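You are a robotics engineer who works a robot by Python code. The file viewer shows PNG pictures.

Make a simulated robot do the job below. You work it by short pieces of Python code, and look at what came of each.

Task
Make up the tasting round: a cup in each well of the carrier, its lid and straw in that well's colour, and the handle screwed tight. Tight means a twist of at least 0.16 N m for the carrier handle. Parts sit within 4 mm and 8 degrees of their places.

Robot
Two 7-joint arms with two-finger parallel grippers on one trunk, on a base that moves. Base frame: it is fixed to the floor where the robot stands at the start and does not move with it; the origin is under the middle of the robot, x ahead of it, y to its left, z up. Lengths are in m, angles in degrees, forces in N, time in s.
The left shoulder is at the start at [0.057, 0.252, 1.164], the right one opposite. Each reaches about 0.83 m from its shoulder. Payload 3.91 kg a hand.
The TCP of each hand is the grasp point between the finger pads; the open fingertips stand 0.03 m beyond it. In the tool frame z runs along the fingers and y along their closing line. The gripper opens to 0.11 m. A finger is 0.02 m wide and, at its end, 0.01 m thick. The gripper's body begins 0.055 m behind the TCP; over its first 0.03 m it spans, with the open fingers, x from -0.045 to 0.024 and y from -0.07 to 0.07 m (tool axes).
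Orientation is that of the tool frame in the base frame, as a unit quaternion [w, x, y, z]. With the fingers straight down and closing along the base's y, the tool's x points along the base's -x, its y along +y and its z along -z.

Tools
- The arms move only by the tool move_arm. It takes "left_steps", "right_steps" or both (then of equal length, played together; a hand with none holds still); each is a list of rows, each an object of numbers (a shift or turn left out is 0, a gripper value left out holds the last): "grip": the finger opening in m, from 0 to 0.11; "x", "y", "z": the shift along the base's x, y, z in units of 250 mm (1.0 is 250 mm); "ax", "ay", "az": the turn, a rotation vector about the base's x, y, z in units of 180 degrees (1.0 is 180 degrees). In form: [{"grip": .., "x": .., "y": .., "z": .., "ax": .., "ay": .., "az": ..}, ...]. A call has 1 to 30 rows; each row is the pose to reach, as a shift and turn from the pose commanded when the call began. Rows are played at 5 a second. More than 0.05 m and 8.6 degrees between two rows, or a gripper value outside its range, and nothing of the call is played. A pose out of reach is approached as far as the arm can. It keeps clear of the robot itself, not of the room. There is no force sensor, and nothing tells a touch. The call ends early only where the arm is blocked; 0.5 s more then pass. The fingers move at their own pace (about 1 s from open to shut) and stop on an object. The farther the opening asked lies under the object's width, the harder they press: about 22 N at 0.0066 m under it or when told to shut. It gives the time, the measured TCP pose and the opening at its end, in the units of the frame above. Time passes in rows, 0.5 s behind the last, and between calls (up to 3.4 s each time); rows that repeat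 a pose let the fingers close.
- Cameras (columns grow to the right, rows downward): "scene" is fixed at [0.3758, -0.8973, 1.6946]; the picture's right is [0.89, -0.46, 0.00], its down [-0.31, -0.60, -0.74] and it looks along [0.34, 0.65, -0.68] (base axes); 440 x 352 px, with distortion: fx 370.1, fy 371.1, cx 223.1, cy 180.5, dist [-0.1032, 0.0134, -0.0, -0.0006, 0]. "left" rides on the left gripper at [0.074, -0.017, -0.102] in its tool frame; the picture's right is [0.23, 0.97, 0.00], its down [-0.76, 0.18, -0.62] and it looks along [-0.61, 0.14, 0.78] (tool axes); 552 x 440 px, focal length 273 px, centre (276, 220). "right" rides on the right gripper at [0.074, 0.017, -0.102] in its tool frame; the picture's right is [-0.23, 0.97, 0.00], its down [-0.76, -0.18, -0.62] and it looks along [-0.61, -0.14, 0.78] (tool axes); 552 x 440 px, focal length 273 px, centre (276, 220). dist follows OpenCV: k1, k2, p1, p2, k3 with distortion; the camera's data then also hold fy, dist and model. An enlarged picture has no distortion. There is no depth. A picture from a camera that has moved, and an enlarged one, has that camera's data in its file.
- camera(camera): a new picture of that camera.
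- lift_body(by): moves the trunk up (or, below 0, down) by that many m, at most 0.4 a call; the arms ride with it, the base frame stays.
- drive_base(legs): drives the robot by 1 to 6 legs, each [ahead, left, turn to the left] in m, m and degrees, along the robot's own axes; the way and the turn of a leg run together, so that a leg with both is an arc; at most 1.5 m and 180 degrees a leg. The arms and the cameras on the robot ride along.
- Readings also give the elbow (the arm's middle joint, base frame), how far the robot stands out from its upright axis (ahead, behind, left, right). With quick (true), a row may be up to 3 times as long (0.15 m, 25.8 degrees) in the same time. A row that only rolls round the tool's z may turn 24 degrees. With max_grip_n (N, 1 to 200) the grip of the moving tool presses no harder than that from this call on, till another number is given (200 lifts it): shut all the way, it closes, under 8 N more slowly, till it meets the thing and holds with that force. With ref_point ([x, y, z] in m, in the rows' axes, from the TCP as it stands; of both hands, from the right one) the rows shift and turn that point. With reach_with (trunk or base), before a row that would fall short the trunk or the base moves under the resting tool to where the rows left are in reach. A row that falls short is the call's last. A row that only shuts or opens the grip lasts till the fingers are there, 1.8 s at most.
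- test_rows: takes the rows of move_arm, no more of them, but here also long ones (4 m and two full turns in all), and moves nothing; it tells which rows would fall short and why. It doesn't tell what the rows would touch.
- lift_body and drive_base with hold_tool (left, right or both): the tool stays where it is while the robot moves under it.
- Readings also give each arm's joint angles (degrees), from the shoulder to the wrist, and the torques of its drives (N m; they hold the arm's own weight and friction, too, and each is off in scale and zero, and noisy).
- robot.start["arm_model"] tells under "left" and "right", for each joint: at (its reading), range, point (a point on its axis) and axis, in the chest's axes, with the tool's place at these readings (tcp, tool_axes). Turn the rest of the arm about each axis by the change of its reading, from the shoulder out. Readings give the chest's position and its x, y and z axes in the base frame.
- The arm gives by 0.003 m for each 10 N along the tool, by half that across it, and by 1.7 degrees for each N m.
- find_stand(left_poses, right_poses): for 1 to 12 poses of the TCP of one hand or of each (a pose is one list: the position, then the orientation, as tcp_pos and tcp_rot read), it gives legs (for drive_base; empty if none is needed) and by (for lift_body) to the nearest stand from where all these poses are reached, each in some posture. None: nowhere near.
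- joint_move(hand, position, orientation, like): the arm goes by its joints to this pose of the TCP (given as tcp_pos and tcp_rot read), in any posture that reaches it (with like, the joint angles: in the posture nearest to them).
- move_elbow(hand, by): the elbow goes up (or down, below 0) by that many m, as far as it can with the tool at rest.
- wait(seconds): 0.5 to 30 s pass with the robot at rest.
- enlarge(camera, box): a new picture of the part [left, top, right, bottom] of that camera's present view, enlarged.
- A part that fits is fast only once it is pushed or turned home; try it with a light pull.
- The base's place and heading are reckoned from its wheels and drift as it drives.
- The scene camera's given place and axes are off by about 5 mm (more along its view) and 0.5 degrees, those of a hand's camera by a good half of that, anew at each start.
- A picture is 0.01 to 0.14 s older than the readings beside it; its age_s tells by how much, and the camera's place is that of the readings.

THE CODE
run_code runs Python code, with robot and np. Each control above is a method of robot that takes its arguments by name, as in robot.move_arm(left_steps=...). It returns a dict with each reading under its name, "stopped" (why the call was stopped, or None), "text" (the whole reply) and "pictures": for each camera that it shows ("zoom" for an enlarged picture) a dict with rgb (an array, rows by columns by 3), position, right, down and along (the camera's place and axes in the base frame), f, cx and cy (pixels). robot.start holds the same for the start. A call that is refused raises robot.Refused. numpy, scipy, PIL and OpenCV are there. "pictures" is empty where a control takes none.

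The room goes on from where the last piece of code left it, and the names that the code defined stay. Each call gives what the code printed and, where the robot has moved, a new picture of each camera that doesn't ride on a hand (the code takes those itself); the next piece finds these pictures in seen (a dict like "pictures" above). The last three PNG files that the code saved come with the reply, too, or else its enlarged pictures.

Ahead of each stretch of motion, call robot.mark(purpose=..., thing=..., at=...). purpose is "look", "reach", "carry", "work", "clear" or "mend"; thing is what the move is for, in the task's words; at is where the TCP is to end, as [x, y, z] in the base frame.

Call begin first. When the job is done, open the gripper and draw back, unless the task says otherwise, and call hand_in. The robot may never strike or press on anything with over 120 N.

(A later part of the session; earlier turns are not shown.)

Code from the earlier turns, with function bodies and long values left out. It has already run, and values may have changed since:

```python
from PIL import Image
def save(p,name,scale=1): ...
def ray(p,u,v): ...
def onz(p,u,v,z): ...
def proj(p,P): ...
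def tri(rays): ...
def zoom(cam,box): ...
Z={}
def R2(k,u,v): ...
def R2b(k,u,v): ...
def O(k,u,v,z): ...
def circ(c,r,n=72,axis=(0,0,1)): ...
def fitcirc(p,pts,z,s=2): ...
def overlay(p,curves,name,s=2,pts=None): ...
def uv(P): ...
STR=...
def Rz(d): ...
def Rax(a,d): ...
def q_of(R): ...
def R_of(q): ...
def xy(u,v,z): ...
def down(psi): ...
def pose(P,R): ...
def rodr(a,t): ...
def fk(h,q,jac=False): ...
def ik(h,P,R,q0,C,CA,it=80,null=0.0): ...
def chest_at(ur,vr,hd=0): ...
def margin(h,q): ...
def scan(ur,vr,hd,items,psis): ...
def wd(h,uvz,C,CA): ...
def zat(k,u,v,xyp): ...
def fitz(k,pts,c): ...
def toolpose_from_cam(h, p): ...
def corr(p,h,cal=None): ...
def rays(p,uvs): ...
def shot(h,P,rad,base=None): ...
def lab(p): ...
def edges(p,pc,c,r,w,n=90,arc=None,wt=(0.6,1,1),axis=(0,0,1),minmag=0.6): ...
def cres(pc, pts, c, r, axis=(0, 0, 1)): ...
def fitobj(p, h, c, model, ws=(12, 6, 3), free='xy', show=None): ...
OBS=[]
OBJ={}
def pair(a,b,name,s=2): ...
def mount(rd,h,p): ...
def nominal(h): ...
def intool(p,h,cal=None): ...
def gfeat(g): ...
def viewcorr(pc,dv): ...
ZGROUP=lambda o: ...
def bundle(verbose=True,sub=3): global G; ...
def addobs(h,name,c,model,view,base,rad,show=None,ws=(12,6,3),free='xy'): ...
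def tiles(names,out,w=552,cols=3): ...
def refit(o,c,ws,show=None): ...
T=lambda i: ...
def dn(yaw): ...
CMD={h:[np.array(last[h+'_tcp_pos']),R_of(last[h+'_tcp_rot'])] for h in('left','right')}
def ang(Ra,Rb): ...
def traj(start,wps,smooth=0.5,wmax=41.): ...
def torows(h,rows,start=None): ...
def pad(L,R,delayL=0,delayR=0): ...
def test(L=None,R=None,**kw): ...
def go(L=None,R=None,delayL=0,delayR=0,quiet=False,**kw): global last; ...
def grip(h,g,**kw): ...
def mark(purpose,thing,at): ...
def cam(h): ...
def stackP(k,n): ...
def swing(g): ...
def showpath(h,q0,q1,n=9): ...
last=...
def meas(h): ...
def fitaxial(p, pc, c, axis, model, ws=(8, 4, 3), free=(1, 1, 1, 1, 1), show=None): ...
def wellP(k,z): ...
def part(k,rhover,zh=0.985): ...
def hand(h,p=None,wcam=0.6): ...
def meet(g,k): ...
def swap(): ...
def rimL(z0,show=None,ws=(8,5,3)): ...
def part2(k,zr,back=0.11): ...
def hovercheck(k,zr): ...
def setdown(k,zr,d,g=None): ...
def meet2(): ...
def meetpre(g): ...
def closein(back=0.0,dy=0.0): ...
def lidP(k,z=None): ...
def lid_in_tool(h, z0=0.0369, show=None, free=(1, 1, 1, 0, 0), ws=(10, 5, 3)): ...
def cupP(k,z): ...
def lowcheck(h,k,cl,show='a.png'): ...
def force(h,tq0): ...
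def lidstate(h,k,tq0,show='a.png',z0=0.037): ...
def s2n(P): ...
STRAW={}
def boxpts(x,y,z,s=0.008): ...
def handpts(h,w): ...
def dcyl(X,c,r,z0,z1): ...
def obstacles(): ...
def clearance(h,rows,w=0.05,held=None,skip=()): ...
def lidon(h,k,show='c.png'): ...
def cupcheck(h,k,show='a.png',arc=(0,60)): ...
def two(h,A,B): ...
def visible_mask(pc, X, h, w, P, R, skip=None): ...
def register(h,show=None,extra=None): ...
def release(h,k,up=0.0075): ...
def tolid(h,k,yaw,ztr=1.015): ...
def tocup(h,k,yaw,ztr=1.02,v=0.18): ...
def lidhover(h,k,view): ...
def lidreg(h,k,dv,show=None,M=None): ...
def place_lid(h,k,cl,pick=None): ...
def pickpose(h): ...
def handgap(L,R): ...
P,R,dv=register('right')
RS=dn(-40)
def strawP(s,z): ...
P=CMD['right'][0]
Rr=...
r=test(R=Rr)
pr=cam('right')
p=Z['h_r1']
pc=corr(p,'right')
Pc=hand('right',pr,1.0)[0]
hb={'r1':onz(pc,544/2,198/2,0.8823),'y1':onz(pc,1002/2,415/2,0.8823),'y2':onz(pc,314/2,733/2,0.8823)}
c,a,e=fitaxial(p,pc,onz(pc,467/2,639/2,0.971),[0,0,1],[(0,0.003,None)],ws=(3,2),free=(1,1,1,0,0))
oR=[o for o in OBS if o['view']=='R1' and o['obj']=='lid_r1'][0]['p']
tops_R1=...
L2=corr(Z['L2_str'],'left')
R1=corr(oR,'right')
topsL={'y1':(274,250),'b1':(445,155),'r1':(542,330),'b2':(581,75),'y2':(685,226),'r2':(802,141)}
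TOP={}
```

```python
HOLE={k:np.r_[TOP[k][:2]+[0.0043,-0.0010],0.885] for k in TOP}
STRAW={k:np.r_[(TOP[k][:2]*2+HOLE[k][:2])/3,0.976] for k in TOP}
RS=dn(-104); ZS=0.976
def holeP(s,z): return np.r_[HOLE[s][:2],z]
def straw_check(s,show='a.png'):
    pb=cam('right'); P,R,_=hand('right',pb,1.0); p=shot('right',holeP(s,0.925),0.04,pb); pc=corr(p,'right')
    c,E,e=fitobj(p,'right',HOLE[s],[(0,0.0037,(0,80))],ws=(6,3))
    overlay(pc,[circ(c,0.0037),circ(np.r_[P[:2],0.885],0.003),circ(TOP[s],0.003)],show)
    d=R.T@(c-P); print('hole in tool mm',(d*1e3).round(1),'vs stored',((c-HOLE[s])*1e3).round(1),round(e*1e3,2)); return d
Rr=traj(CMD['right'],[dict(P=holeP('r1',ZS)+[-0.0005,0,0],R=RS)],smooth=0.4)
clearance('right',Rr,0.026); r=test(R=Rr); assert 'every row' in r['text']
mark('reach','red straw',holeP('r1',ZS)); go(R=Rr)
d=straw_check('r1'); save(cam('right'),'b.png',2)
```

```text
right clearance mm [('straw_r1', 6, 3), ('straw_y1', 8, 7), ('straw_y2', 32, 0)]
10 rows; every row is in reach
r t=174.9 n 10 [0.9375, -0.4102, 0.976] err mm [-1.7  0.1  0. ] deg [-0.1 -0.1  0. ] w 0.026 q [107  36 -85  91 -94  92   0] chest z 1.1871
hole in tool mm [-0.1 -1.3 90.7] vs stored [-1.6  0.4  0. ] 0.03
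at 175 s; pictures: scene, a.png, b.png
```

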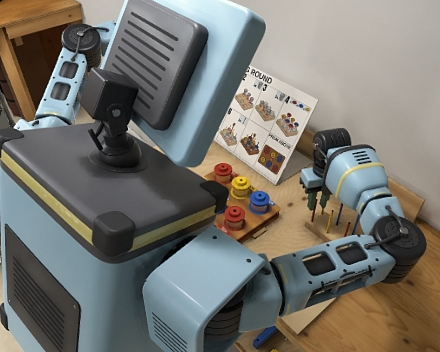

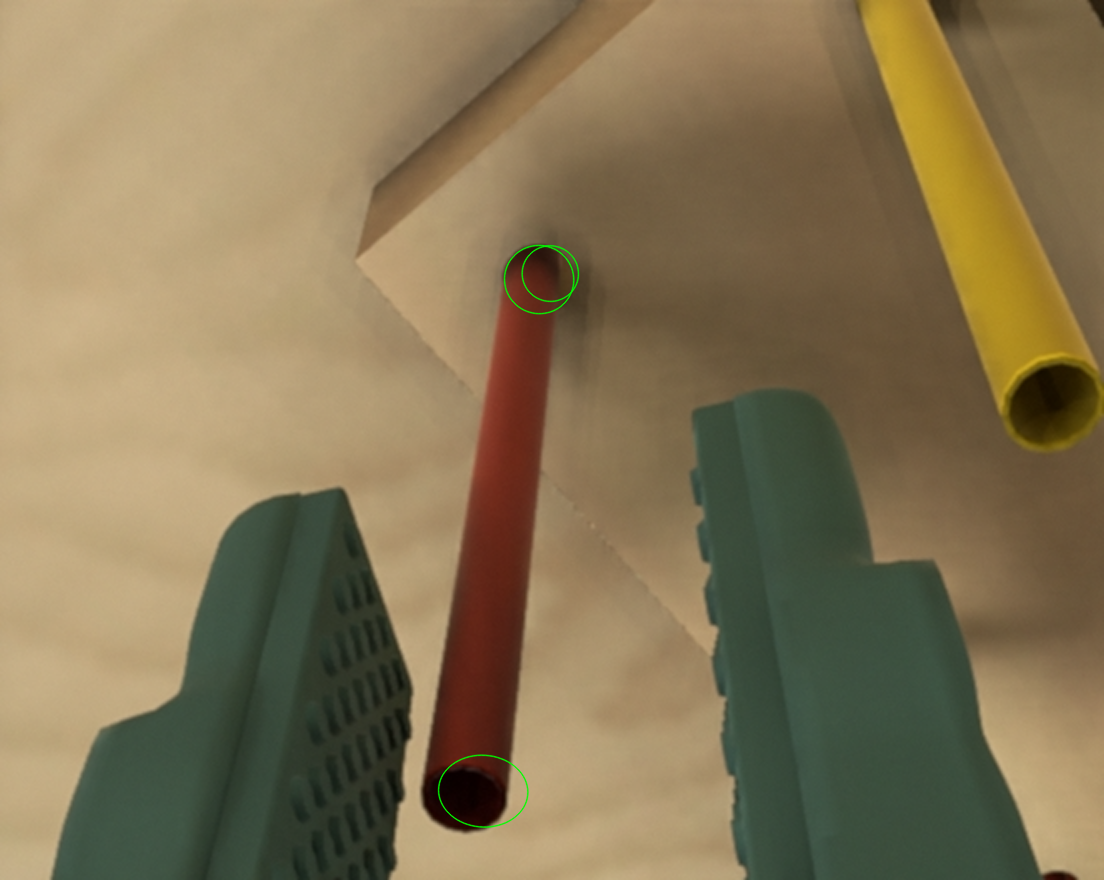

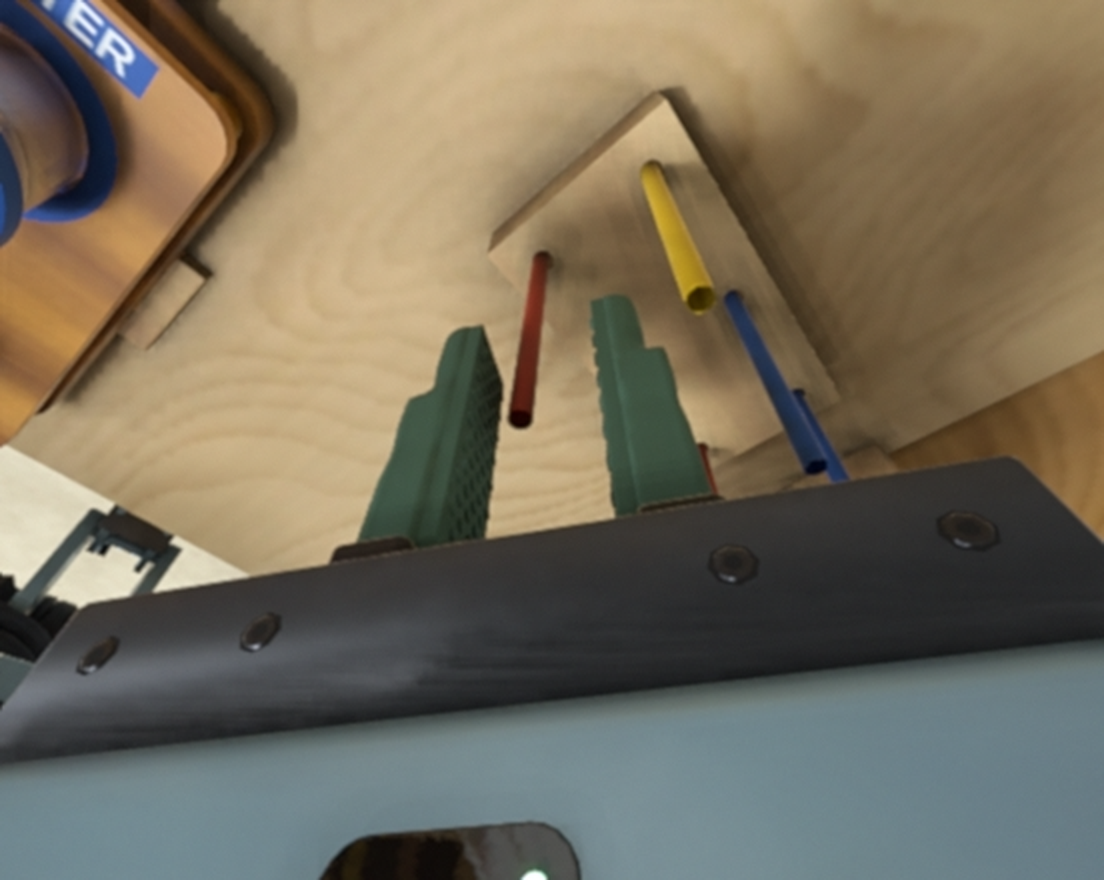

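```python
def topP(k,z): return np.r_[OBJ['top_'+k][:2],z]
SN={'r':'red straw','y':'yellow straw','b':'blue straw'}
def take_straw(s,d,k,zc=1.095,zh=1.066):
    P=CMD['right'][0]+RS@np.array([0,d[1]*0.8,0])
    go(R=[[P,RS,0.0],[P,RS,None],[P,RS,None]],max_grip_n=10); assert 0.002<last['right_width']<0.008
    STRAW.pop(s)
    Rr=traj(CMD['right'],[dict(P=P+[0,0,0.035],v=0.07),dict(P=np.r_[P[:2],zc],v=0.16),dict(P=topP(k,1.085),v=0.18),dict(P=topP(k,zh),v=0.06)],smooth=0.45)
    held=np.array([[0,0,z] for z in np.linspace(0.03,0.112,12)])
    clearance('right',Rr,0.006,held); assert handgap([[*CMD['left'],None]],Rr)>0.03
    r=test(R=Rr); assert 'every row' in r['text']
    mark('carry',SN[s[0]],topP(k,0.997)); go(R=Rr)
take_straw('r1',d,'fr')
pr=cam('right'); P,R,_=hand('right',pr,1.0)
p=shot('right',topP('fr',0.955),0.022,pr); Z['tip1']=p; overlay(corr(p,'right'),[circ(P+R@[0,0,0.11],0.00305),circ(OBJ['top_fr'],0.0051)],'a.png')
save(pr,'b.png',2); Z['s_tip1']=zoom('scene',[200,135,256,180]); save(Z['s_tip1'],'c.png',2)
```

```text
r t=176.0 n 3 [0.9382, -0.4096, 0.9759] err mm [ 0.   0.5 -0.1] deg [-0.1 -0.1  0. ] w 0.0099 q [107  36 -85  92 -94  92   1] chest z 1.1871
Traceback (most recent call last):
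  File "code78", line 13, in <module>
    take_straw('r1',d,'fr')
    ~~~~~~~~~~^^^^^^^^^^^^^
  File "code78", line 6, in take_straw
    go(R=[[P,RS,0.0],[P,RS,None],[P,RS,None]],max_grip_n=10); assert 0.002<last['right_width']<0.008
                                                                     ^^^^^^^^^^^^^^^^^^^^^^^^^^^^^^^
AssertionError
at 176 s; pictures: scene
```

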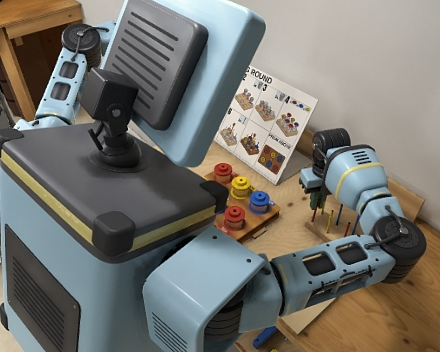

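```python
pr=cam('right'); P,R,_=hand('right',pr,1.0); p=shot('right',P+0.035*R[:,2],0.04,pr)
overlay(intool(p,'right'),[circ([0,0,0],0.003),np.array([[0.0098,s*0.003,0.0295] for s in(-1,1)])],'a.png')
```

```text
at 176 s; pictures: a.png
```

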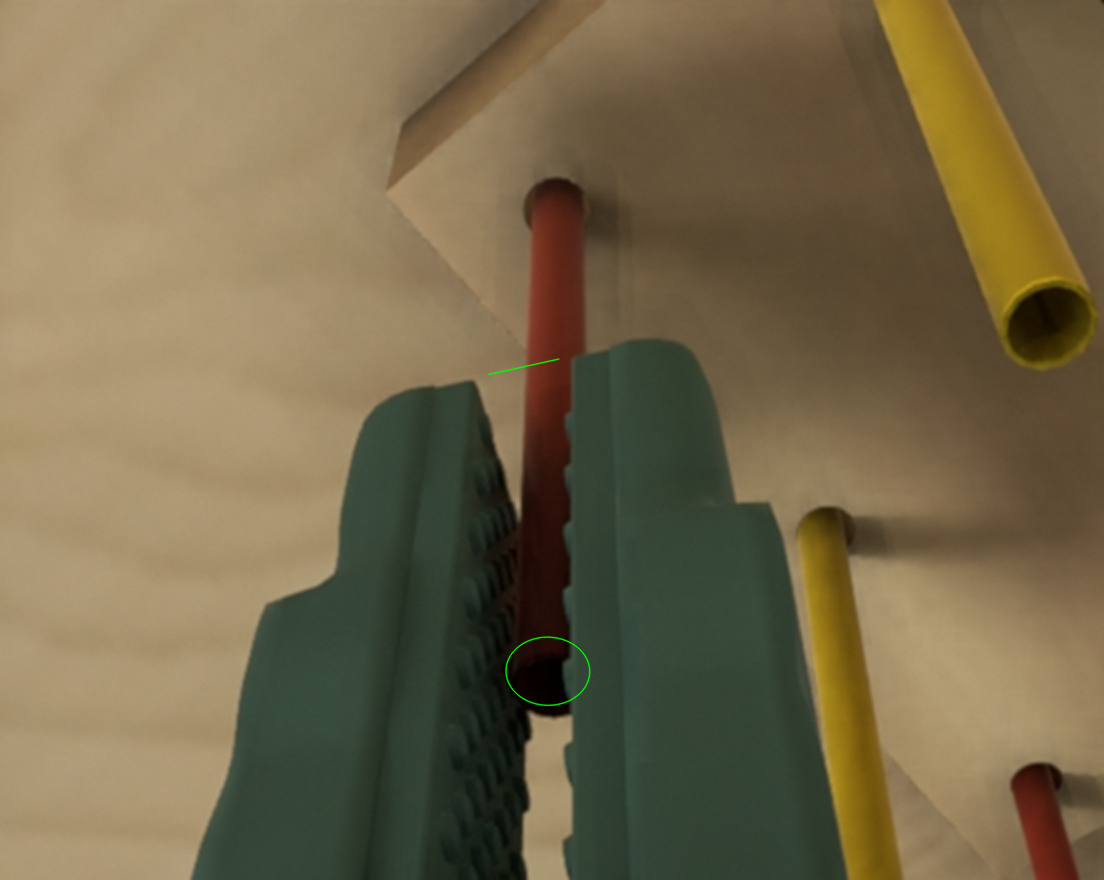

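```python
def take_straw(s,d,k,zc=1.095,zh=1.066):
    P=CMD['right'][0]+RS@np.array([0,d[1]*0.8,0])
    go(R=([[P,RS,None]] if abs(d[1])>0.0006 else [])+[[P if abs(d[1])>0.0006 else CMD['right'][0],RS,0.0]],max_grip_n=10); assert 0.002<last['right_width']<0.0068
    STRAW.pop(s); P=CMD['right'][0]
    Rr=traj(CMD['right'],[dict(P=P+[0,0,0.035],v=0.07),dict(P=np.r_[P[:2],zc],v=0.16),dict(P=topP(k,1.085),v=0.18),dict(P=topP(k,zh),v=0.06)],smooth=0.45)
    held=np.array([[0,0,z] for z in np.linspace(0.03,0.112,12)])
    assert clearance('right',Rr,0.006,held)>0.004; assert handgap([[*CMD['left'],None]],Rr)>0.03
    r=test(R=Rr); assert 'every row' in r['text']
    mark('carry',SN[s[0]],topP(k,0.997)); go(R=Rr)
take_straw('r1',np.zeros(3),'fr')
pr=cam('right'); P,R,_=hand('right',pr,1.0)
p=shot('right',topP('fr',0.955),0.022,pr); Z['tip1']=p; overlay(corr(p,'right'),[circ(P+R@[0,0,0.11],0.00305),circ(OBJ['top_fr'],0.0051)],'a.png')
save(pr,'b.png',2); Z['s_tip1']=zoom('scene',[200,135,256,180]); save(Z['s_tip1'],'c.png',2)
```

```text
r t=176.8 n 1 [0.9382, -0.4096, 0.9759] err mm [ 0.   0.5 -0.1] deg [-0.1 -0.1  0. ] w 0.0051 q [107  36 -85  92 -94  92   1] chest z 1.1871
right clearance mm [('cup_fr', 6, 17), ('straw_y1', 18, 0), ('cup_fy', 27, 12)]
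hand gap mm 77 row 16
18 rows; every row is in reach
r t=180.7 n 18 [0.7913, -0.1379, 1.0656] err mm [ 0.3 -0.2 -0.4] deg [-0.1 -0.1  0. ] w 0.0051 q [118 -11 -84  59 -88  98  16] chest z 1.1874
at 181 s; pictures: scene, a.png, b.png, c.png
```

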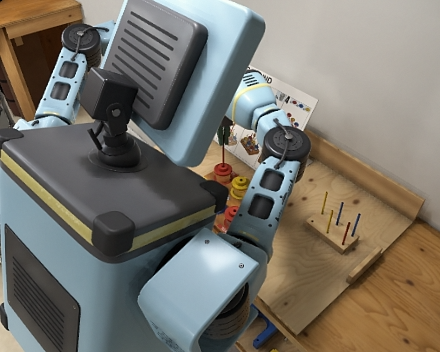

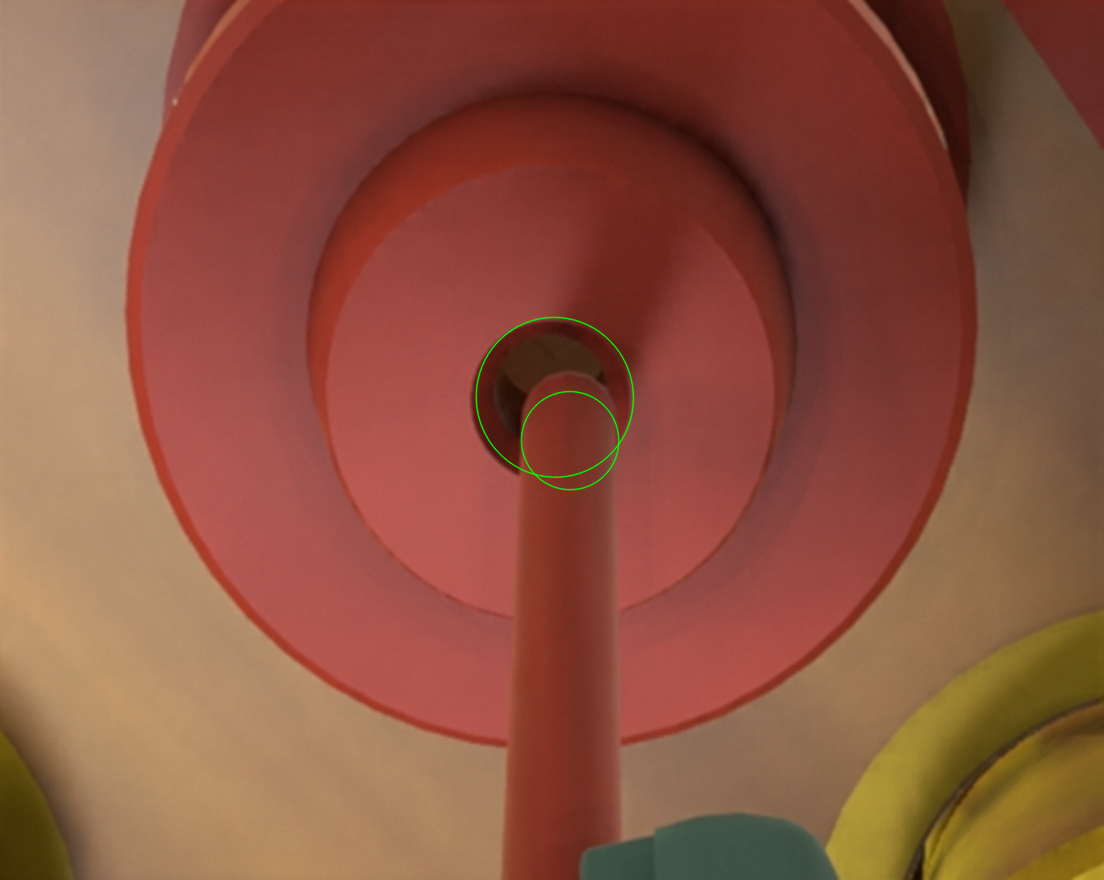

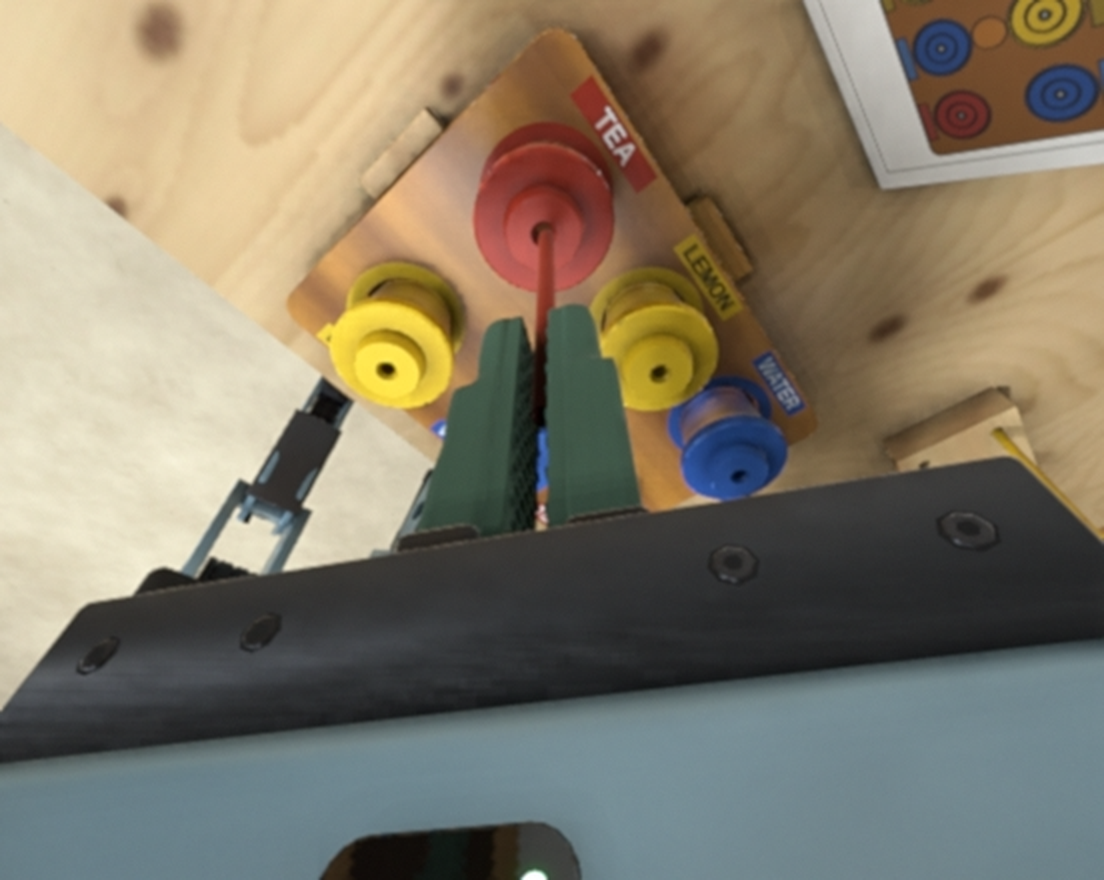

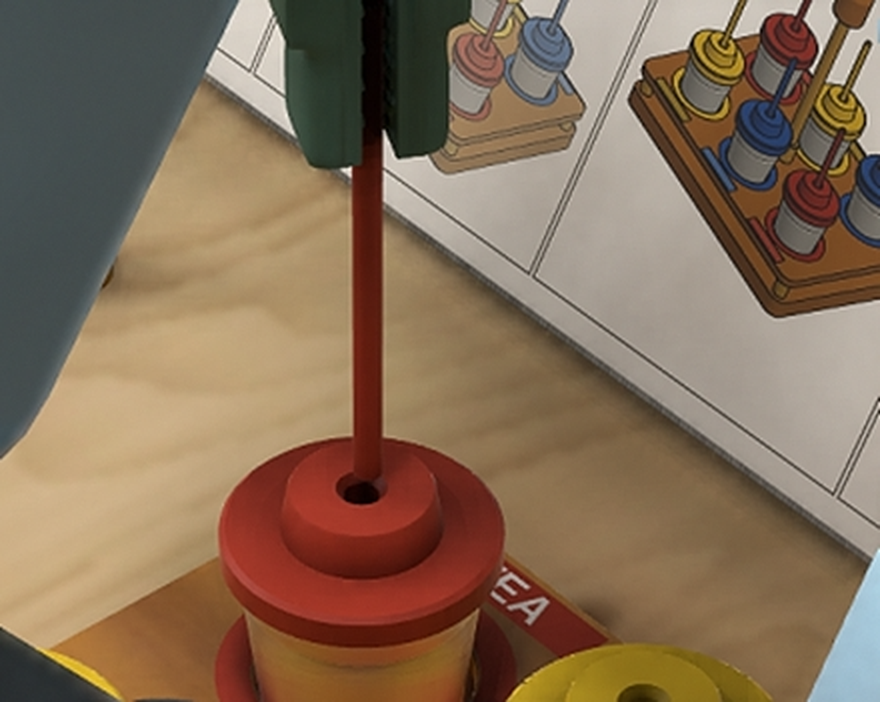

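```python
pc=corr(Z['tip1'],'right'); hole=onz(pc,551/2,399/2,0.9468)
ps=dict(Z['s_tip1']); o,d=ray(ps,361/2,489/2); 
# shift the scene camera so that its ray passes through the hole
t=(hole-o)@d; ps['position']=o+(hole-(o+t*d))
tip,res=tri([ray(pc,567/2,418/2),ray(ps,368/2,472/2)]); print('tip - hole',((tip-hole)*1e3).round(1),res,'tip in tool',(R.T@(tip-P)*1e3).round(1),'hole in tool',(R.T@(hole-P)*1e3).round(1))
for zt in (0.110,0.112,0.114):
    print(zt,onz(intool(Z['tip1'],'right'),567/2,418/2,zt)*1e3)
```

```text
tip - hole [ 1.2 -0.4  4.2] [0.00016142919837420133, 0.0001614291983739923] tip in tool [ -0.1  -0.1 114.7] hole in tool [ -0.   -1.3 118.9]
0.11 [  1.3957   0.1713 110.    ]
0.112 [  0.7591   0.0016 112.    ]
0.114 [  0.1225  -0.1681 114.    ]
at 181 s; pictures: none, as the robot has not moved
```

```python
def straw_top(show=None):
    pb=cam('right'); P,R,_=hand('right',pb,1.0); p=shot('right',P+0.025*R[:,2],0.035,pb)
    overlay(intool(p,'right'),[circ([0,0,0],0.003)],show)
def insert(k,d,s,zend=0.9995):
    P=CMD['right'][0]; t=P[:2]+d; tq0=np.array(last['right_joint torques'])
    Rr=traj(CMD['right'],[dict(P=np.r_[t,P[2]-0.002],t=0.3),dict(P=np.r_[t,1.052],v=0.025),dict(P=np.r_[t,1.008],v=0.06),dict(P=np.r_[t,zend],v=0.02)],smooth=0.3)
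    mark('work',SN[s[0]],np.r_[t,zend]); go(R=Rr)
    P,R,dv=register('right',extra=None); print('tcp',P.round(4),'give',((P[2]-zend)*1e3).round(1),'force',force('right',tq0).round(1),'off lid',((P-OBJ['top_'+k])*1e3).round(1))
straw_top(T(0))
insert('fr',np.array([-0.0011,0.0004]),'r1')
straw_top(T(1)); tiles([T(0),T(1)],'a.png',w=700,cols=2); save(zoom('scene',[200,135,256,180]),'b.png',2)
```

```text
r t=183.3 n 12 [0.79, -0.1365, 1.0013] err mm [0.1 0.8 1.8] deg [-0.1 -0.2  0. ] w 0.0051 q [112 -10 -88  61 -92  92  17] chest z 1.1874
register right [('fr', 39), ('fy', 29), ('ny', 36)] shift mm [0.33 0.73 2.09] rot [-0.03  0.02 -0.02] sd [0.25 0.31 0.22] med 0.18
tcp [ 0.7904 -0.1359  1.0013] give 1.8 force [-0.   0.3 -3.3] off lid [-0.6  1.8 54.5]
at 183 s; pictures: scene, a.png, b.png
```

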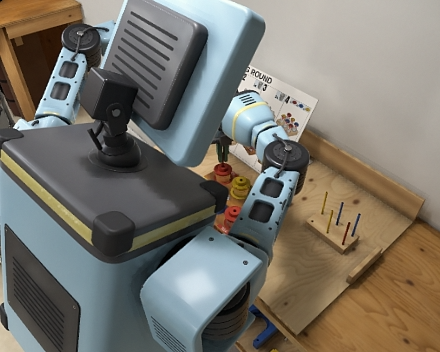

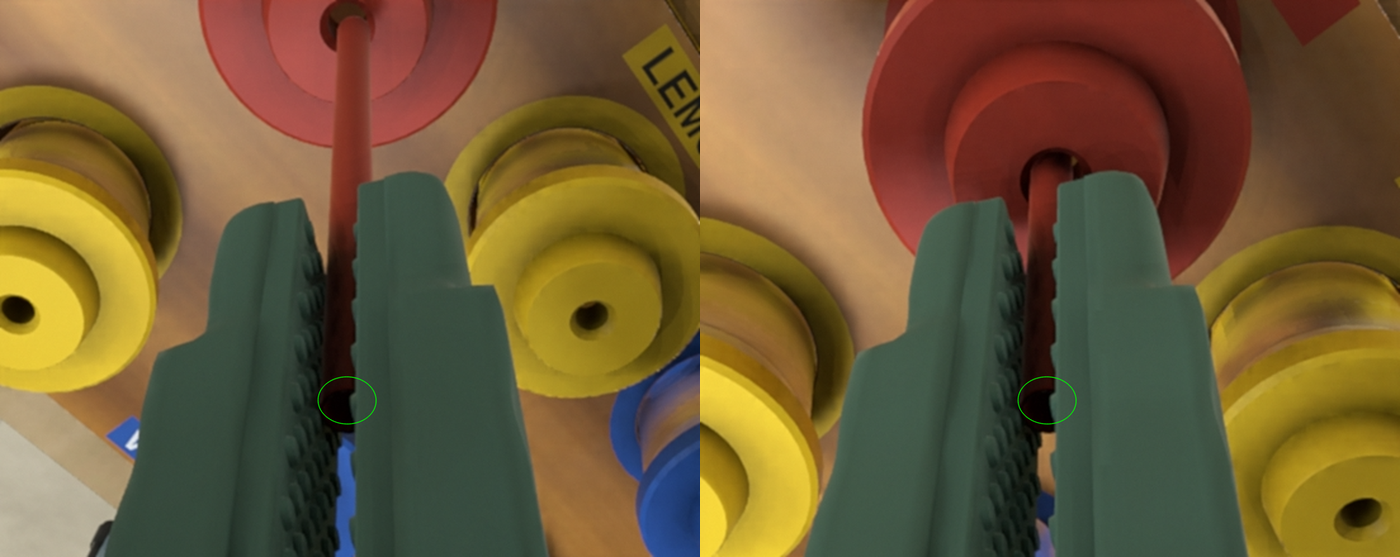

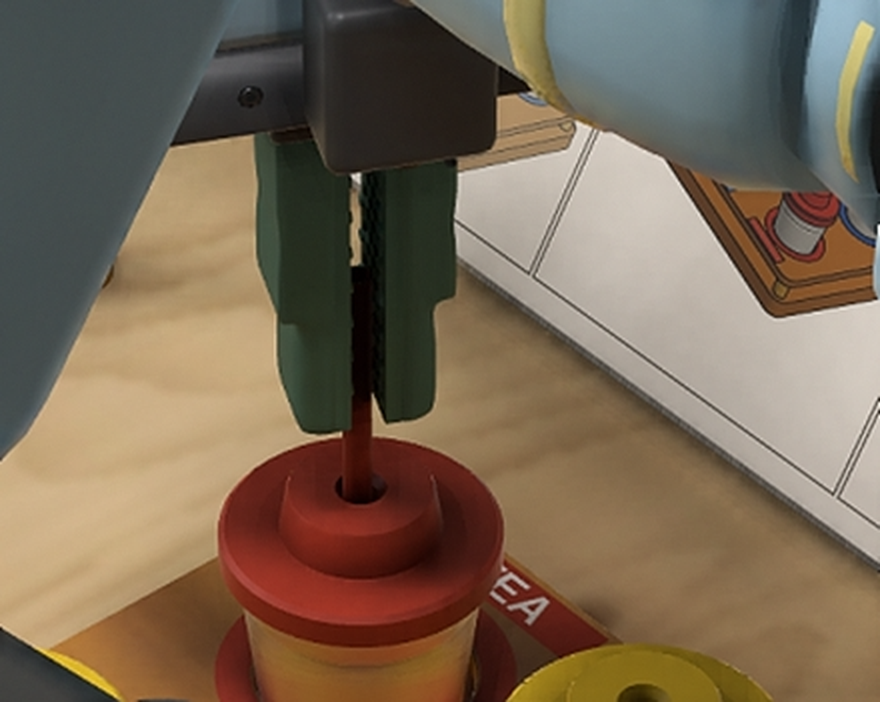

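```python
tq1=np.array(last['right_joint torques'])
go(R=traj(CMD['right'],[dict(P=CMD['right'][0]-[0,0,0.0022],v=0.012)],smooth=0.3))
P,R,dv=register('right'); print('tcp',P.round(4),'extra force',force('right',tq1).round(1))
straw_top(T(0)); tiles([T(1),T(0)],'a.png',w=700,cols=2)
```

```text
r t=184.0 n 3 [0.79, -0.1367, 1.0009] err mm [0.1 0.6 3.6] deg [-0.  -0.2  0. ] w 0.0051 q [112 -10 -88  61 -92  92  17] chest z 1.1875
register right [('fr', 38), ('fy', 29), ('ny', 36)] shift mm [0.21 0.78 2.05] rot [-0.03  0.01 -0.01] sd [0.24 0.31 0.21] med 0.15
tcp [ 0.7904 -0.1362  1.0009] extra force [ 0.   0.6 -4.4]
at 184 s; pictures: scene, a.png
```

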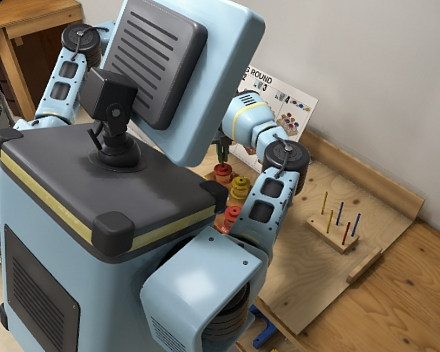

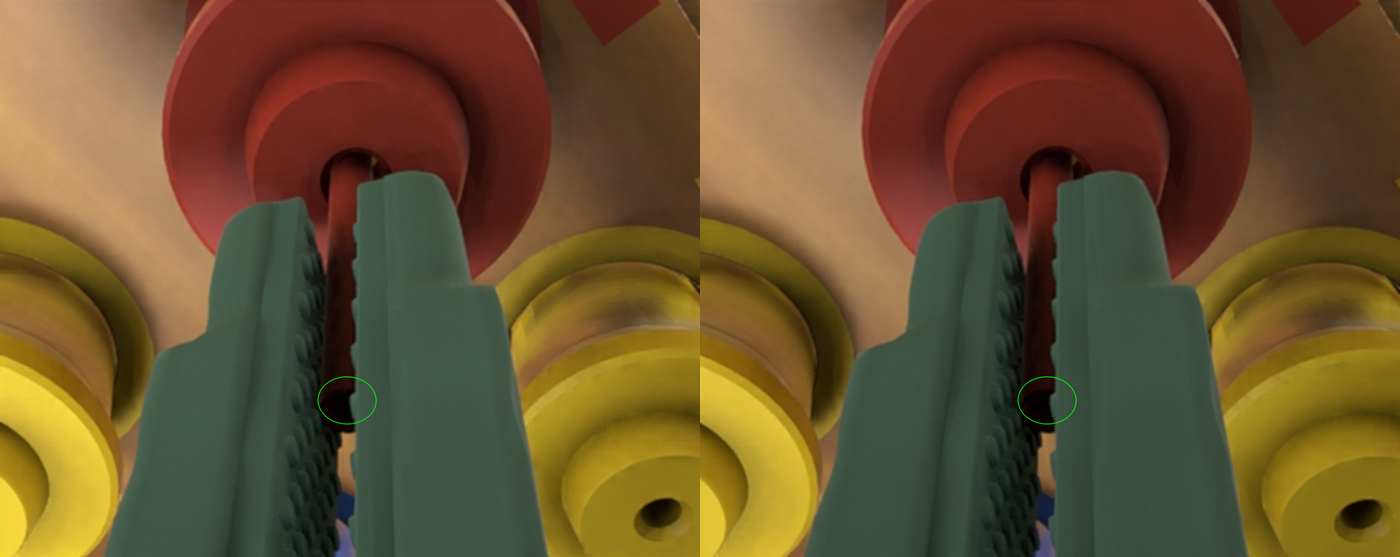

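```python
def next_straw(kdone,s):
    mark('clear',SN[kdone[1]],topP(kdone,1.05)); grip('right',0.022)
    STRAW['in_'+kdone]=topP(kdone,1.001); P=CMD['right'][0]
    g=holeP(s,ZS)+[-0.001,0.0002,0]
    Rr=traj(CMD['right'],[dict(P=np.r_[P[:2],1.06],v=0.11),dict(P=np.r_[g[:2],1.04],v=0.2),dict(P=g+[0,0,0.025],v=0.11),dict(P=g,v=0.07)],smooth=0.45)
    assert clearance('right',Rr,0.022)>0.003; r=test(R=Rr); assert 'every row' in r['text']
    mark('reach',SN[s[0]],g); go(R=Rr)
    d=straw_check(s,T(0)); assert np.linalg.norm(d[:2])<0.003; return d
def tipcheck(k,show):
    pb=cam('right'); P,R,_=hand('right',pb,1.0); p=shot('right',topP(k,0.95),0.03,pb); pc=corr(p,'right')
    M=[(0.0045,0.029,(60,150)),(0.016,0.0146,(0,150)),(0.016,0.0051,(0,100))]
    c,E,e=fitobj(p,'right',topP(k,0.9308),M,ws=(10,5,3)); hole=c+[0,0,0.016]
    pt=intool(p,'right'); t,a,e2=fitaxial(p,pt,[0,0,0.114],[0,0,-1],[(0,0.003,(0,95)),(0.015,0.003,(82,98)),(0.03,0.003,(82,98))],ws=(10,5,3),free=(1,1,0,0,0))
    tip=P+R@t; d=(hole-tip)[:2]
    p2=shot('right',topP(k,0.95),0.012,pb); overlay(corr(p2,'right'),[circ(hole,0.0051),circ(hole,0.0146),circ(tip,0.003)],show)
    print('tip in tool',(t*1e3).round(1),round(e2*1e3,2),'hole - tip',((hole-tip)*1e3).round(1),round(e*1e3,2)); return d
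d=next_straw('fr','y1'); take_straw('y1',d,'ny'); d=tipcheck('ny','a.png'); Image.open(T(0)).save('b.png'); save(cam('right'),'c.png',2)
```

```text
r t=184.7 n 1 [0.7905, -0.137, 0.9977] err mm [0.6 0.3 0.4] deg [-0.  -0.2  0. ] w 0.0224 q [112 -10 -88  61 -92  92  17] chest z 1.1873
right clearance mm [('straw_y1', 6, 13), ('straw_in_fr', 6, 0), ('cup_fr', 24, 0)]
17 rows; every row is in reach
r t=188.5 n 17 [0.9831, -0.4, 0.9748] err mm [ 0.5  1.  -1.2] deg [-0.  -0.2  0. ] w 0.0224 q [109  32 -87  78 -93  90  -8] chest z 1.187
hole in tool mm [-0.2 -1.3 89.8] vs stored [-0.3  1.   0. ] 0.03
r t=190.2 n 2 [0.9817, -0.4004, 0.9759] err mm [ 0.1  0.3 -0.1] deg [-0.  -0.2  0. ] w 0.0053 q [109  32 -87  79 -93  90  -7] chest z 1.187
right clearance mm [('cup_ny', 6, 19), ('cup_fy', 27, 13), ('cup_fb', 29, 11)]
hand gap mm 111 row 18
20 rows; every row is in reach
r t=194.5 n 20 [0.6993, -0.1597, 1.0661] err mm [1.  0.  0.1] deg [-0.1 -0.1  0. ] w 0.0053 q [120  -8 -84  80 -84  96  35] chest z 1.1854
tip in tool [ -0.1  -0.  114. ] 0.04 hole - tip [-2.   0.2 -5.9] 0.08
at 195 s; pictures: scene, a.png, b.png, c.png
```

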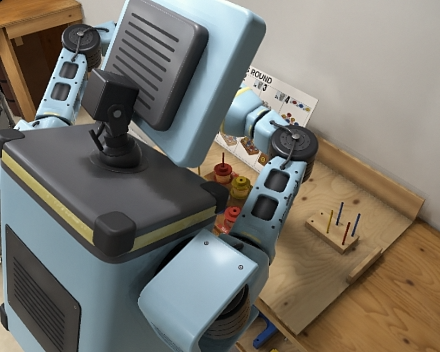

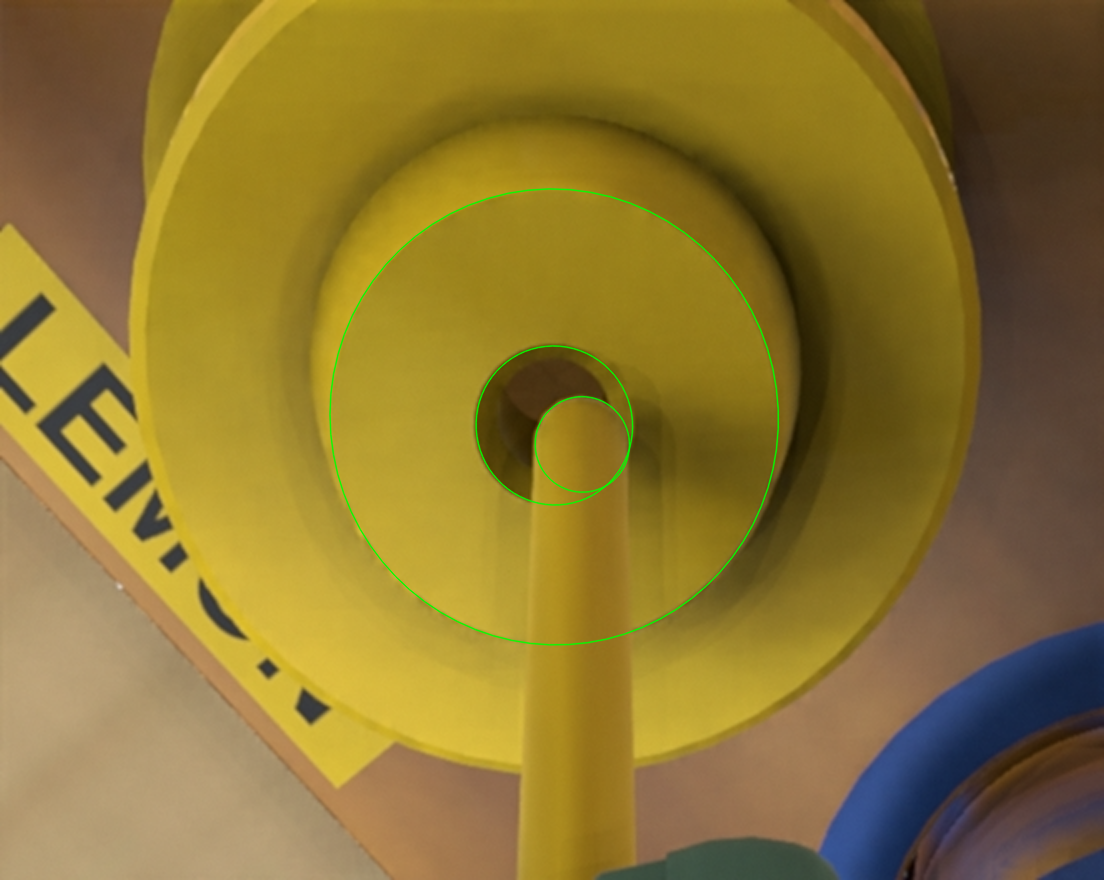

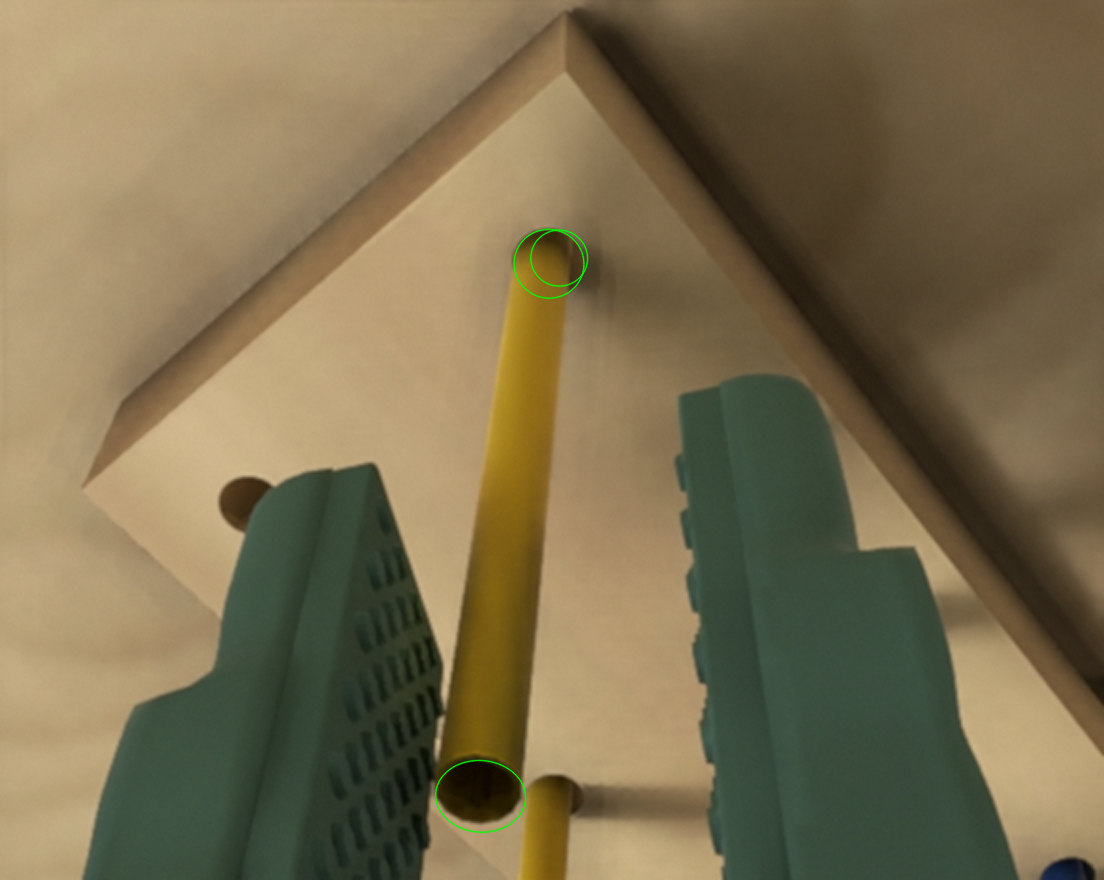

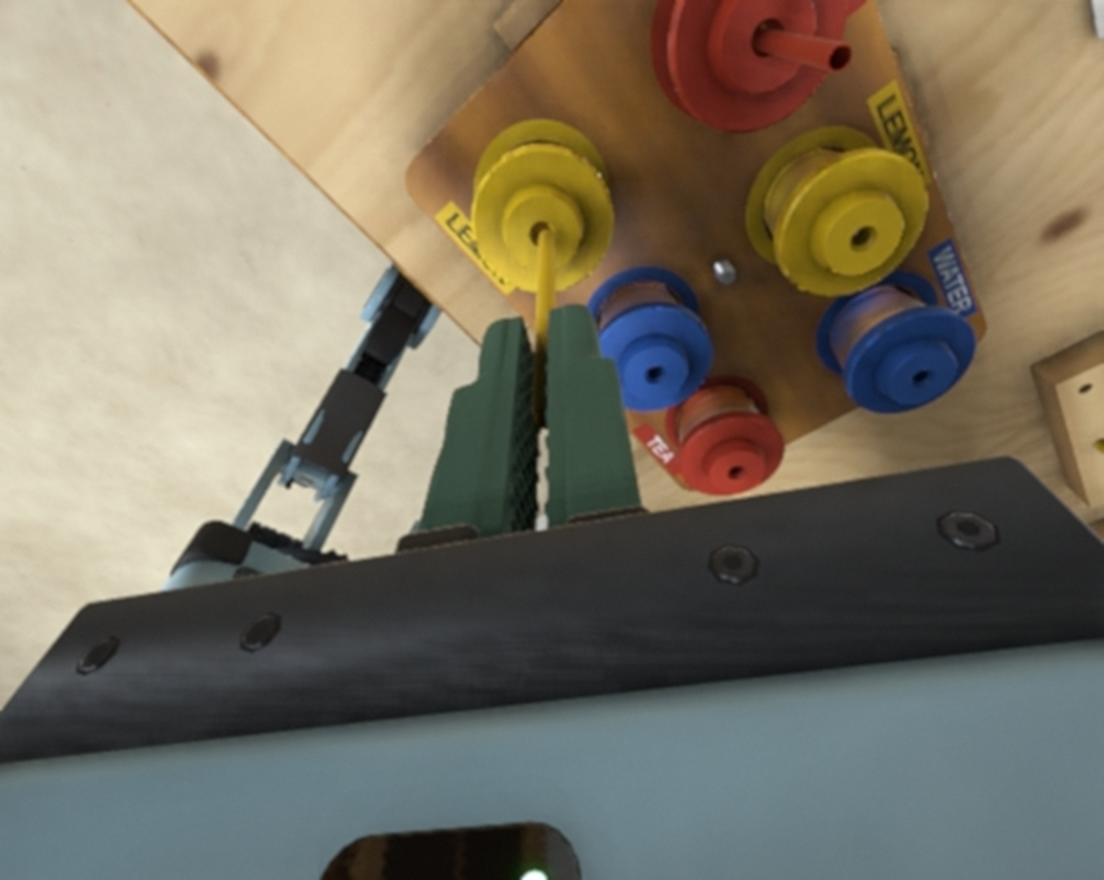

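```python
def insert(k,d,s,zend=0.998):
    P=CMD['right'][0]; t=P[:2]+d*0.9; tq0=np.array(last['right_joint torques'])
    Rr=traj(CMD['right'],[dict(P=np.r_[t,P[2]-0.001],t=0.3),dict(P=np.r_[t,1.052],v=0.025),dict(P=np.r_[t,1.008],v=0.06),dict(P=np.r_[t,zend],v=0.02)],smooth=0.3)
    straw_top(T(1)); mark('work',SN[s[0]],np.r_[t,1.001]); go(R=Rr); straw_top(T(2))
    P,R,dv=register('right'); F=force('right',tq0); print('SEAT',k,'tcp',P.round(4),'give',((P[2]-zend)*1e3).round(1),'force',F.round(1),'off lid',((P-OBJ['top_'+k])*1e3).round(1))
    a=np.asarray(Image.open(T(1))).astype(float); b=np.asarray(Image.open(T(2))).astype(float)
    Image.fromarray(np.clip(np.hstack([a[450:800,400:700],b[450:800,400:700]])*2,0,255).astype(np.uint8)).save(T(3)); return P[2]
def next_straw(kdone,s):
    mark('clear',SN[kdone[1]],topP(kdone,1.05)); grip('right',0.022)
    STRAW['in_'+kdone]=topP(kdone,1.001); P=CMD['right'][0]
    g=holeP(s,ZS)+[-0.002,0.0004,0]
    Rr=traj(CMD['right'],[dict(P=np.r_[P[:2],1.06],v=0.11),dict(P=np.r_[g[:2],1.04],v=0.2),dict(P=g+[0,0,0.025],v=0.11),dict(P=g,v=0.07)],smooth=0.45)
    assert clearance('right',Rr,0.022)>0.003; r=test(R=Rr); assert 'every row' in r['text']
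    mark('reach',SN[s[0]],g); go(R=Rr)
    d=straw_check(s,T(0)); assert np.linalg.norm(d[:2])<0.003; return d
def cycle(k,d,s,s2,k2):
    z=insert(k,d,s); Image.open(T(3)).save('b.png'); assert z<1.003
    dd=next_straw(k,s2); take_straw(s2,dd,k2); d2=tipcheck(k2,'a.png'); save(cam('right'),'c.png',2); return d2
d=cycle('ny',d,'y1','b1','nb')
```

```text
r t=197.0 n 12 [0.6965, -0.16, 1.0003] err mm [-0.  -0.5  2.3] deg [-0.  -0.2  0. ] w 0.0053 q [114  -8 -89  82 -89  91  36] chest z 1.1856
register right [('fr', 20), ('fy', 45), ('fb', 23), ('ny', 37), ('nb', 27)] shift mm [0.89 0.14 0.99] rot [-0.03 -0.03 -0.02] sd [0.23 0.2  0.16] med 0.12
SEAT ny tcp [ 0.6975 -0.1594  1.0013] give 3.3 force [-0.6  0.6 -5.7] off lid [-0.8  0.3 54.5]
r t=197.6 n 1 [0.6964, -0.1585, 0.9978] err mm [-0.1  1.  -0.2] deg [-0.  -0.2  0. ] w 0.0223 q [114  -8 -90  82 -89  91  36] chest z 1.1854
right clearance mm [('straw_in_ny', 6, 0), ('straw_b1', 7, 15), ('straw_y2', 13, 18)]
19 rows; every row is in reach
r t=201.8 n 19 [0.9928, -0.4543, 0.9758] err mm [-0.2 -0.1 -0.2] deg [0. 0. 0.] w 0.0223 q [109  39 -87  83 -93  90 -11] chest z 1.1871
hole in tool mm [-0.4  0.4 90.1] vs stored [-0.4  0.1  0. ] 0.02
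r t=203.4 n 1 [0.9929, -0.4542, 0.9757] err mm [-0.1  0.  -0.3] deg [0. 0. 0.] w 0.0051 q [109  39 -87  82 -93  90 -11] chest z 1.1871
right clearance mm [('cup_nb', 6, 18), ('straw_y2', 21, 0), ('cup_fb', 28, 12)]
hand gap mm 179 row 16
19 rows; every row is in reach
r t=207.7 n 19 [0.7134, -0.2394, 1.0663] err mm [-1.1  0.6  0.3] deg [0.1 0.1 0. ] w 0.0051 q [119   6 -84  99 -82  95  39] chest z 1.1872
tip in tool [ -0.8  -0.  114. ] 0.02 hole - tip [-0.6 -0.3 -5. ] 0.14
at 208 s; pictures: scene, b.png, a.png, c.png
```

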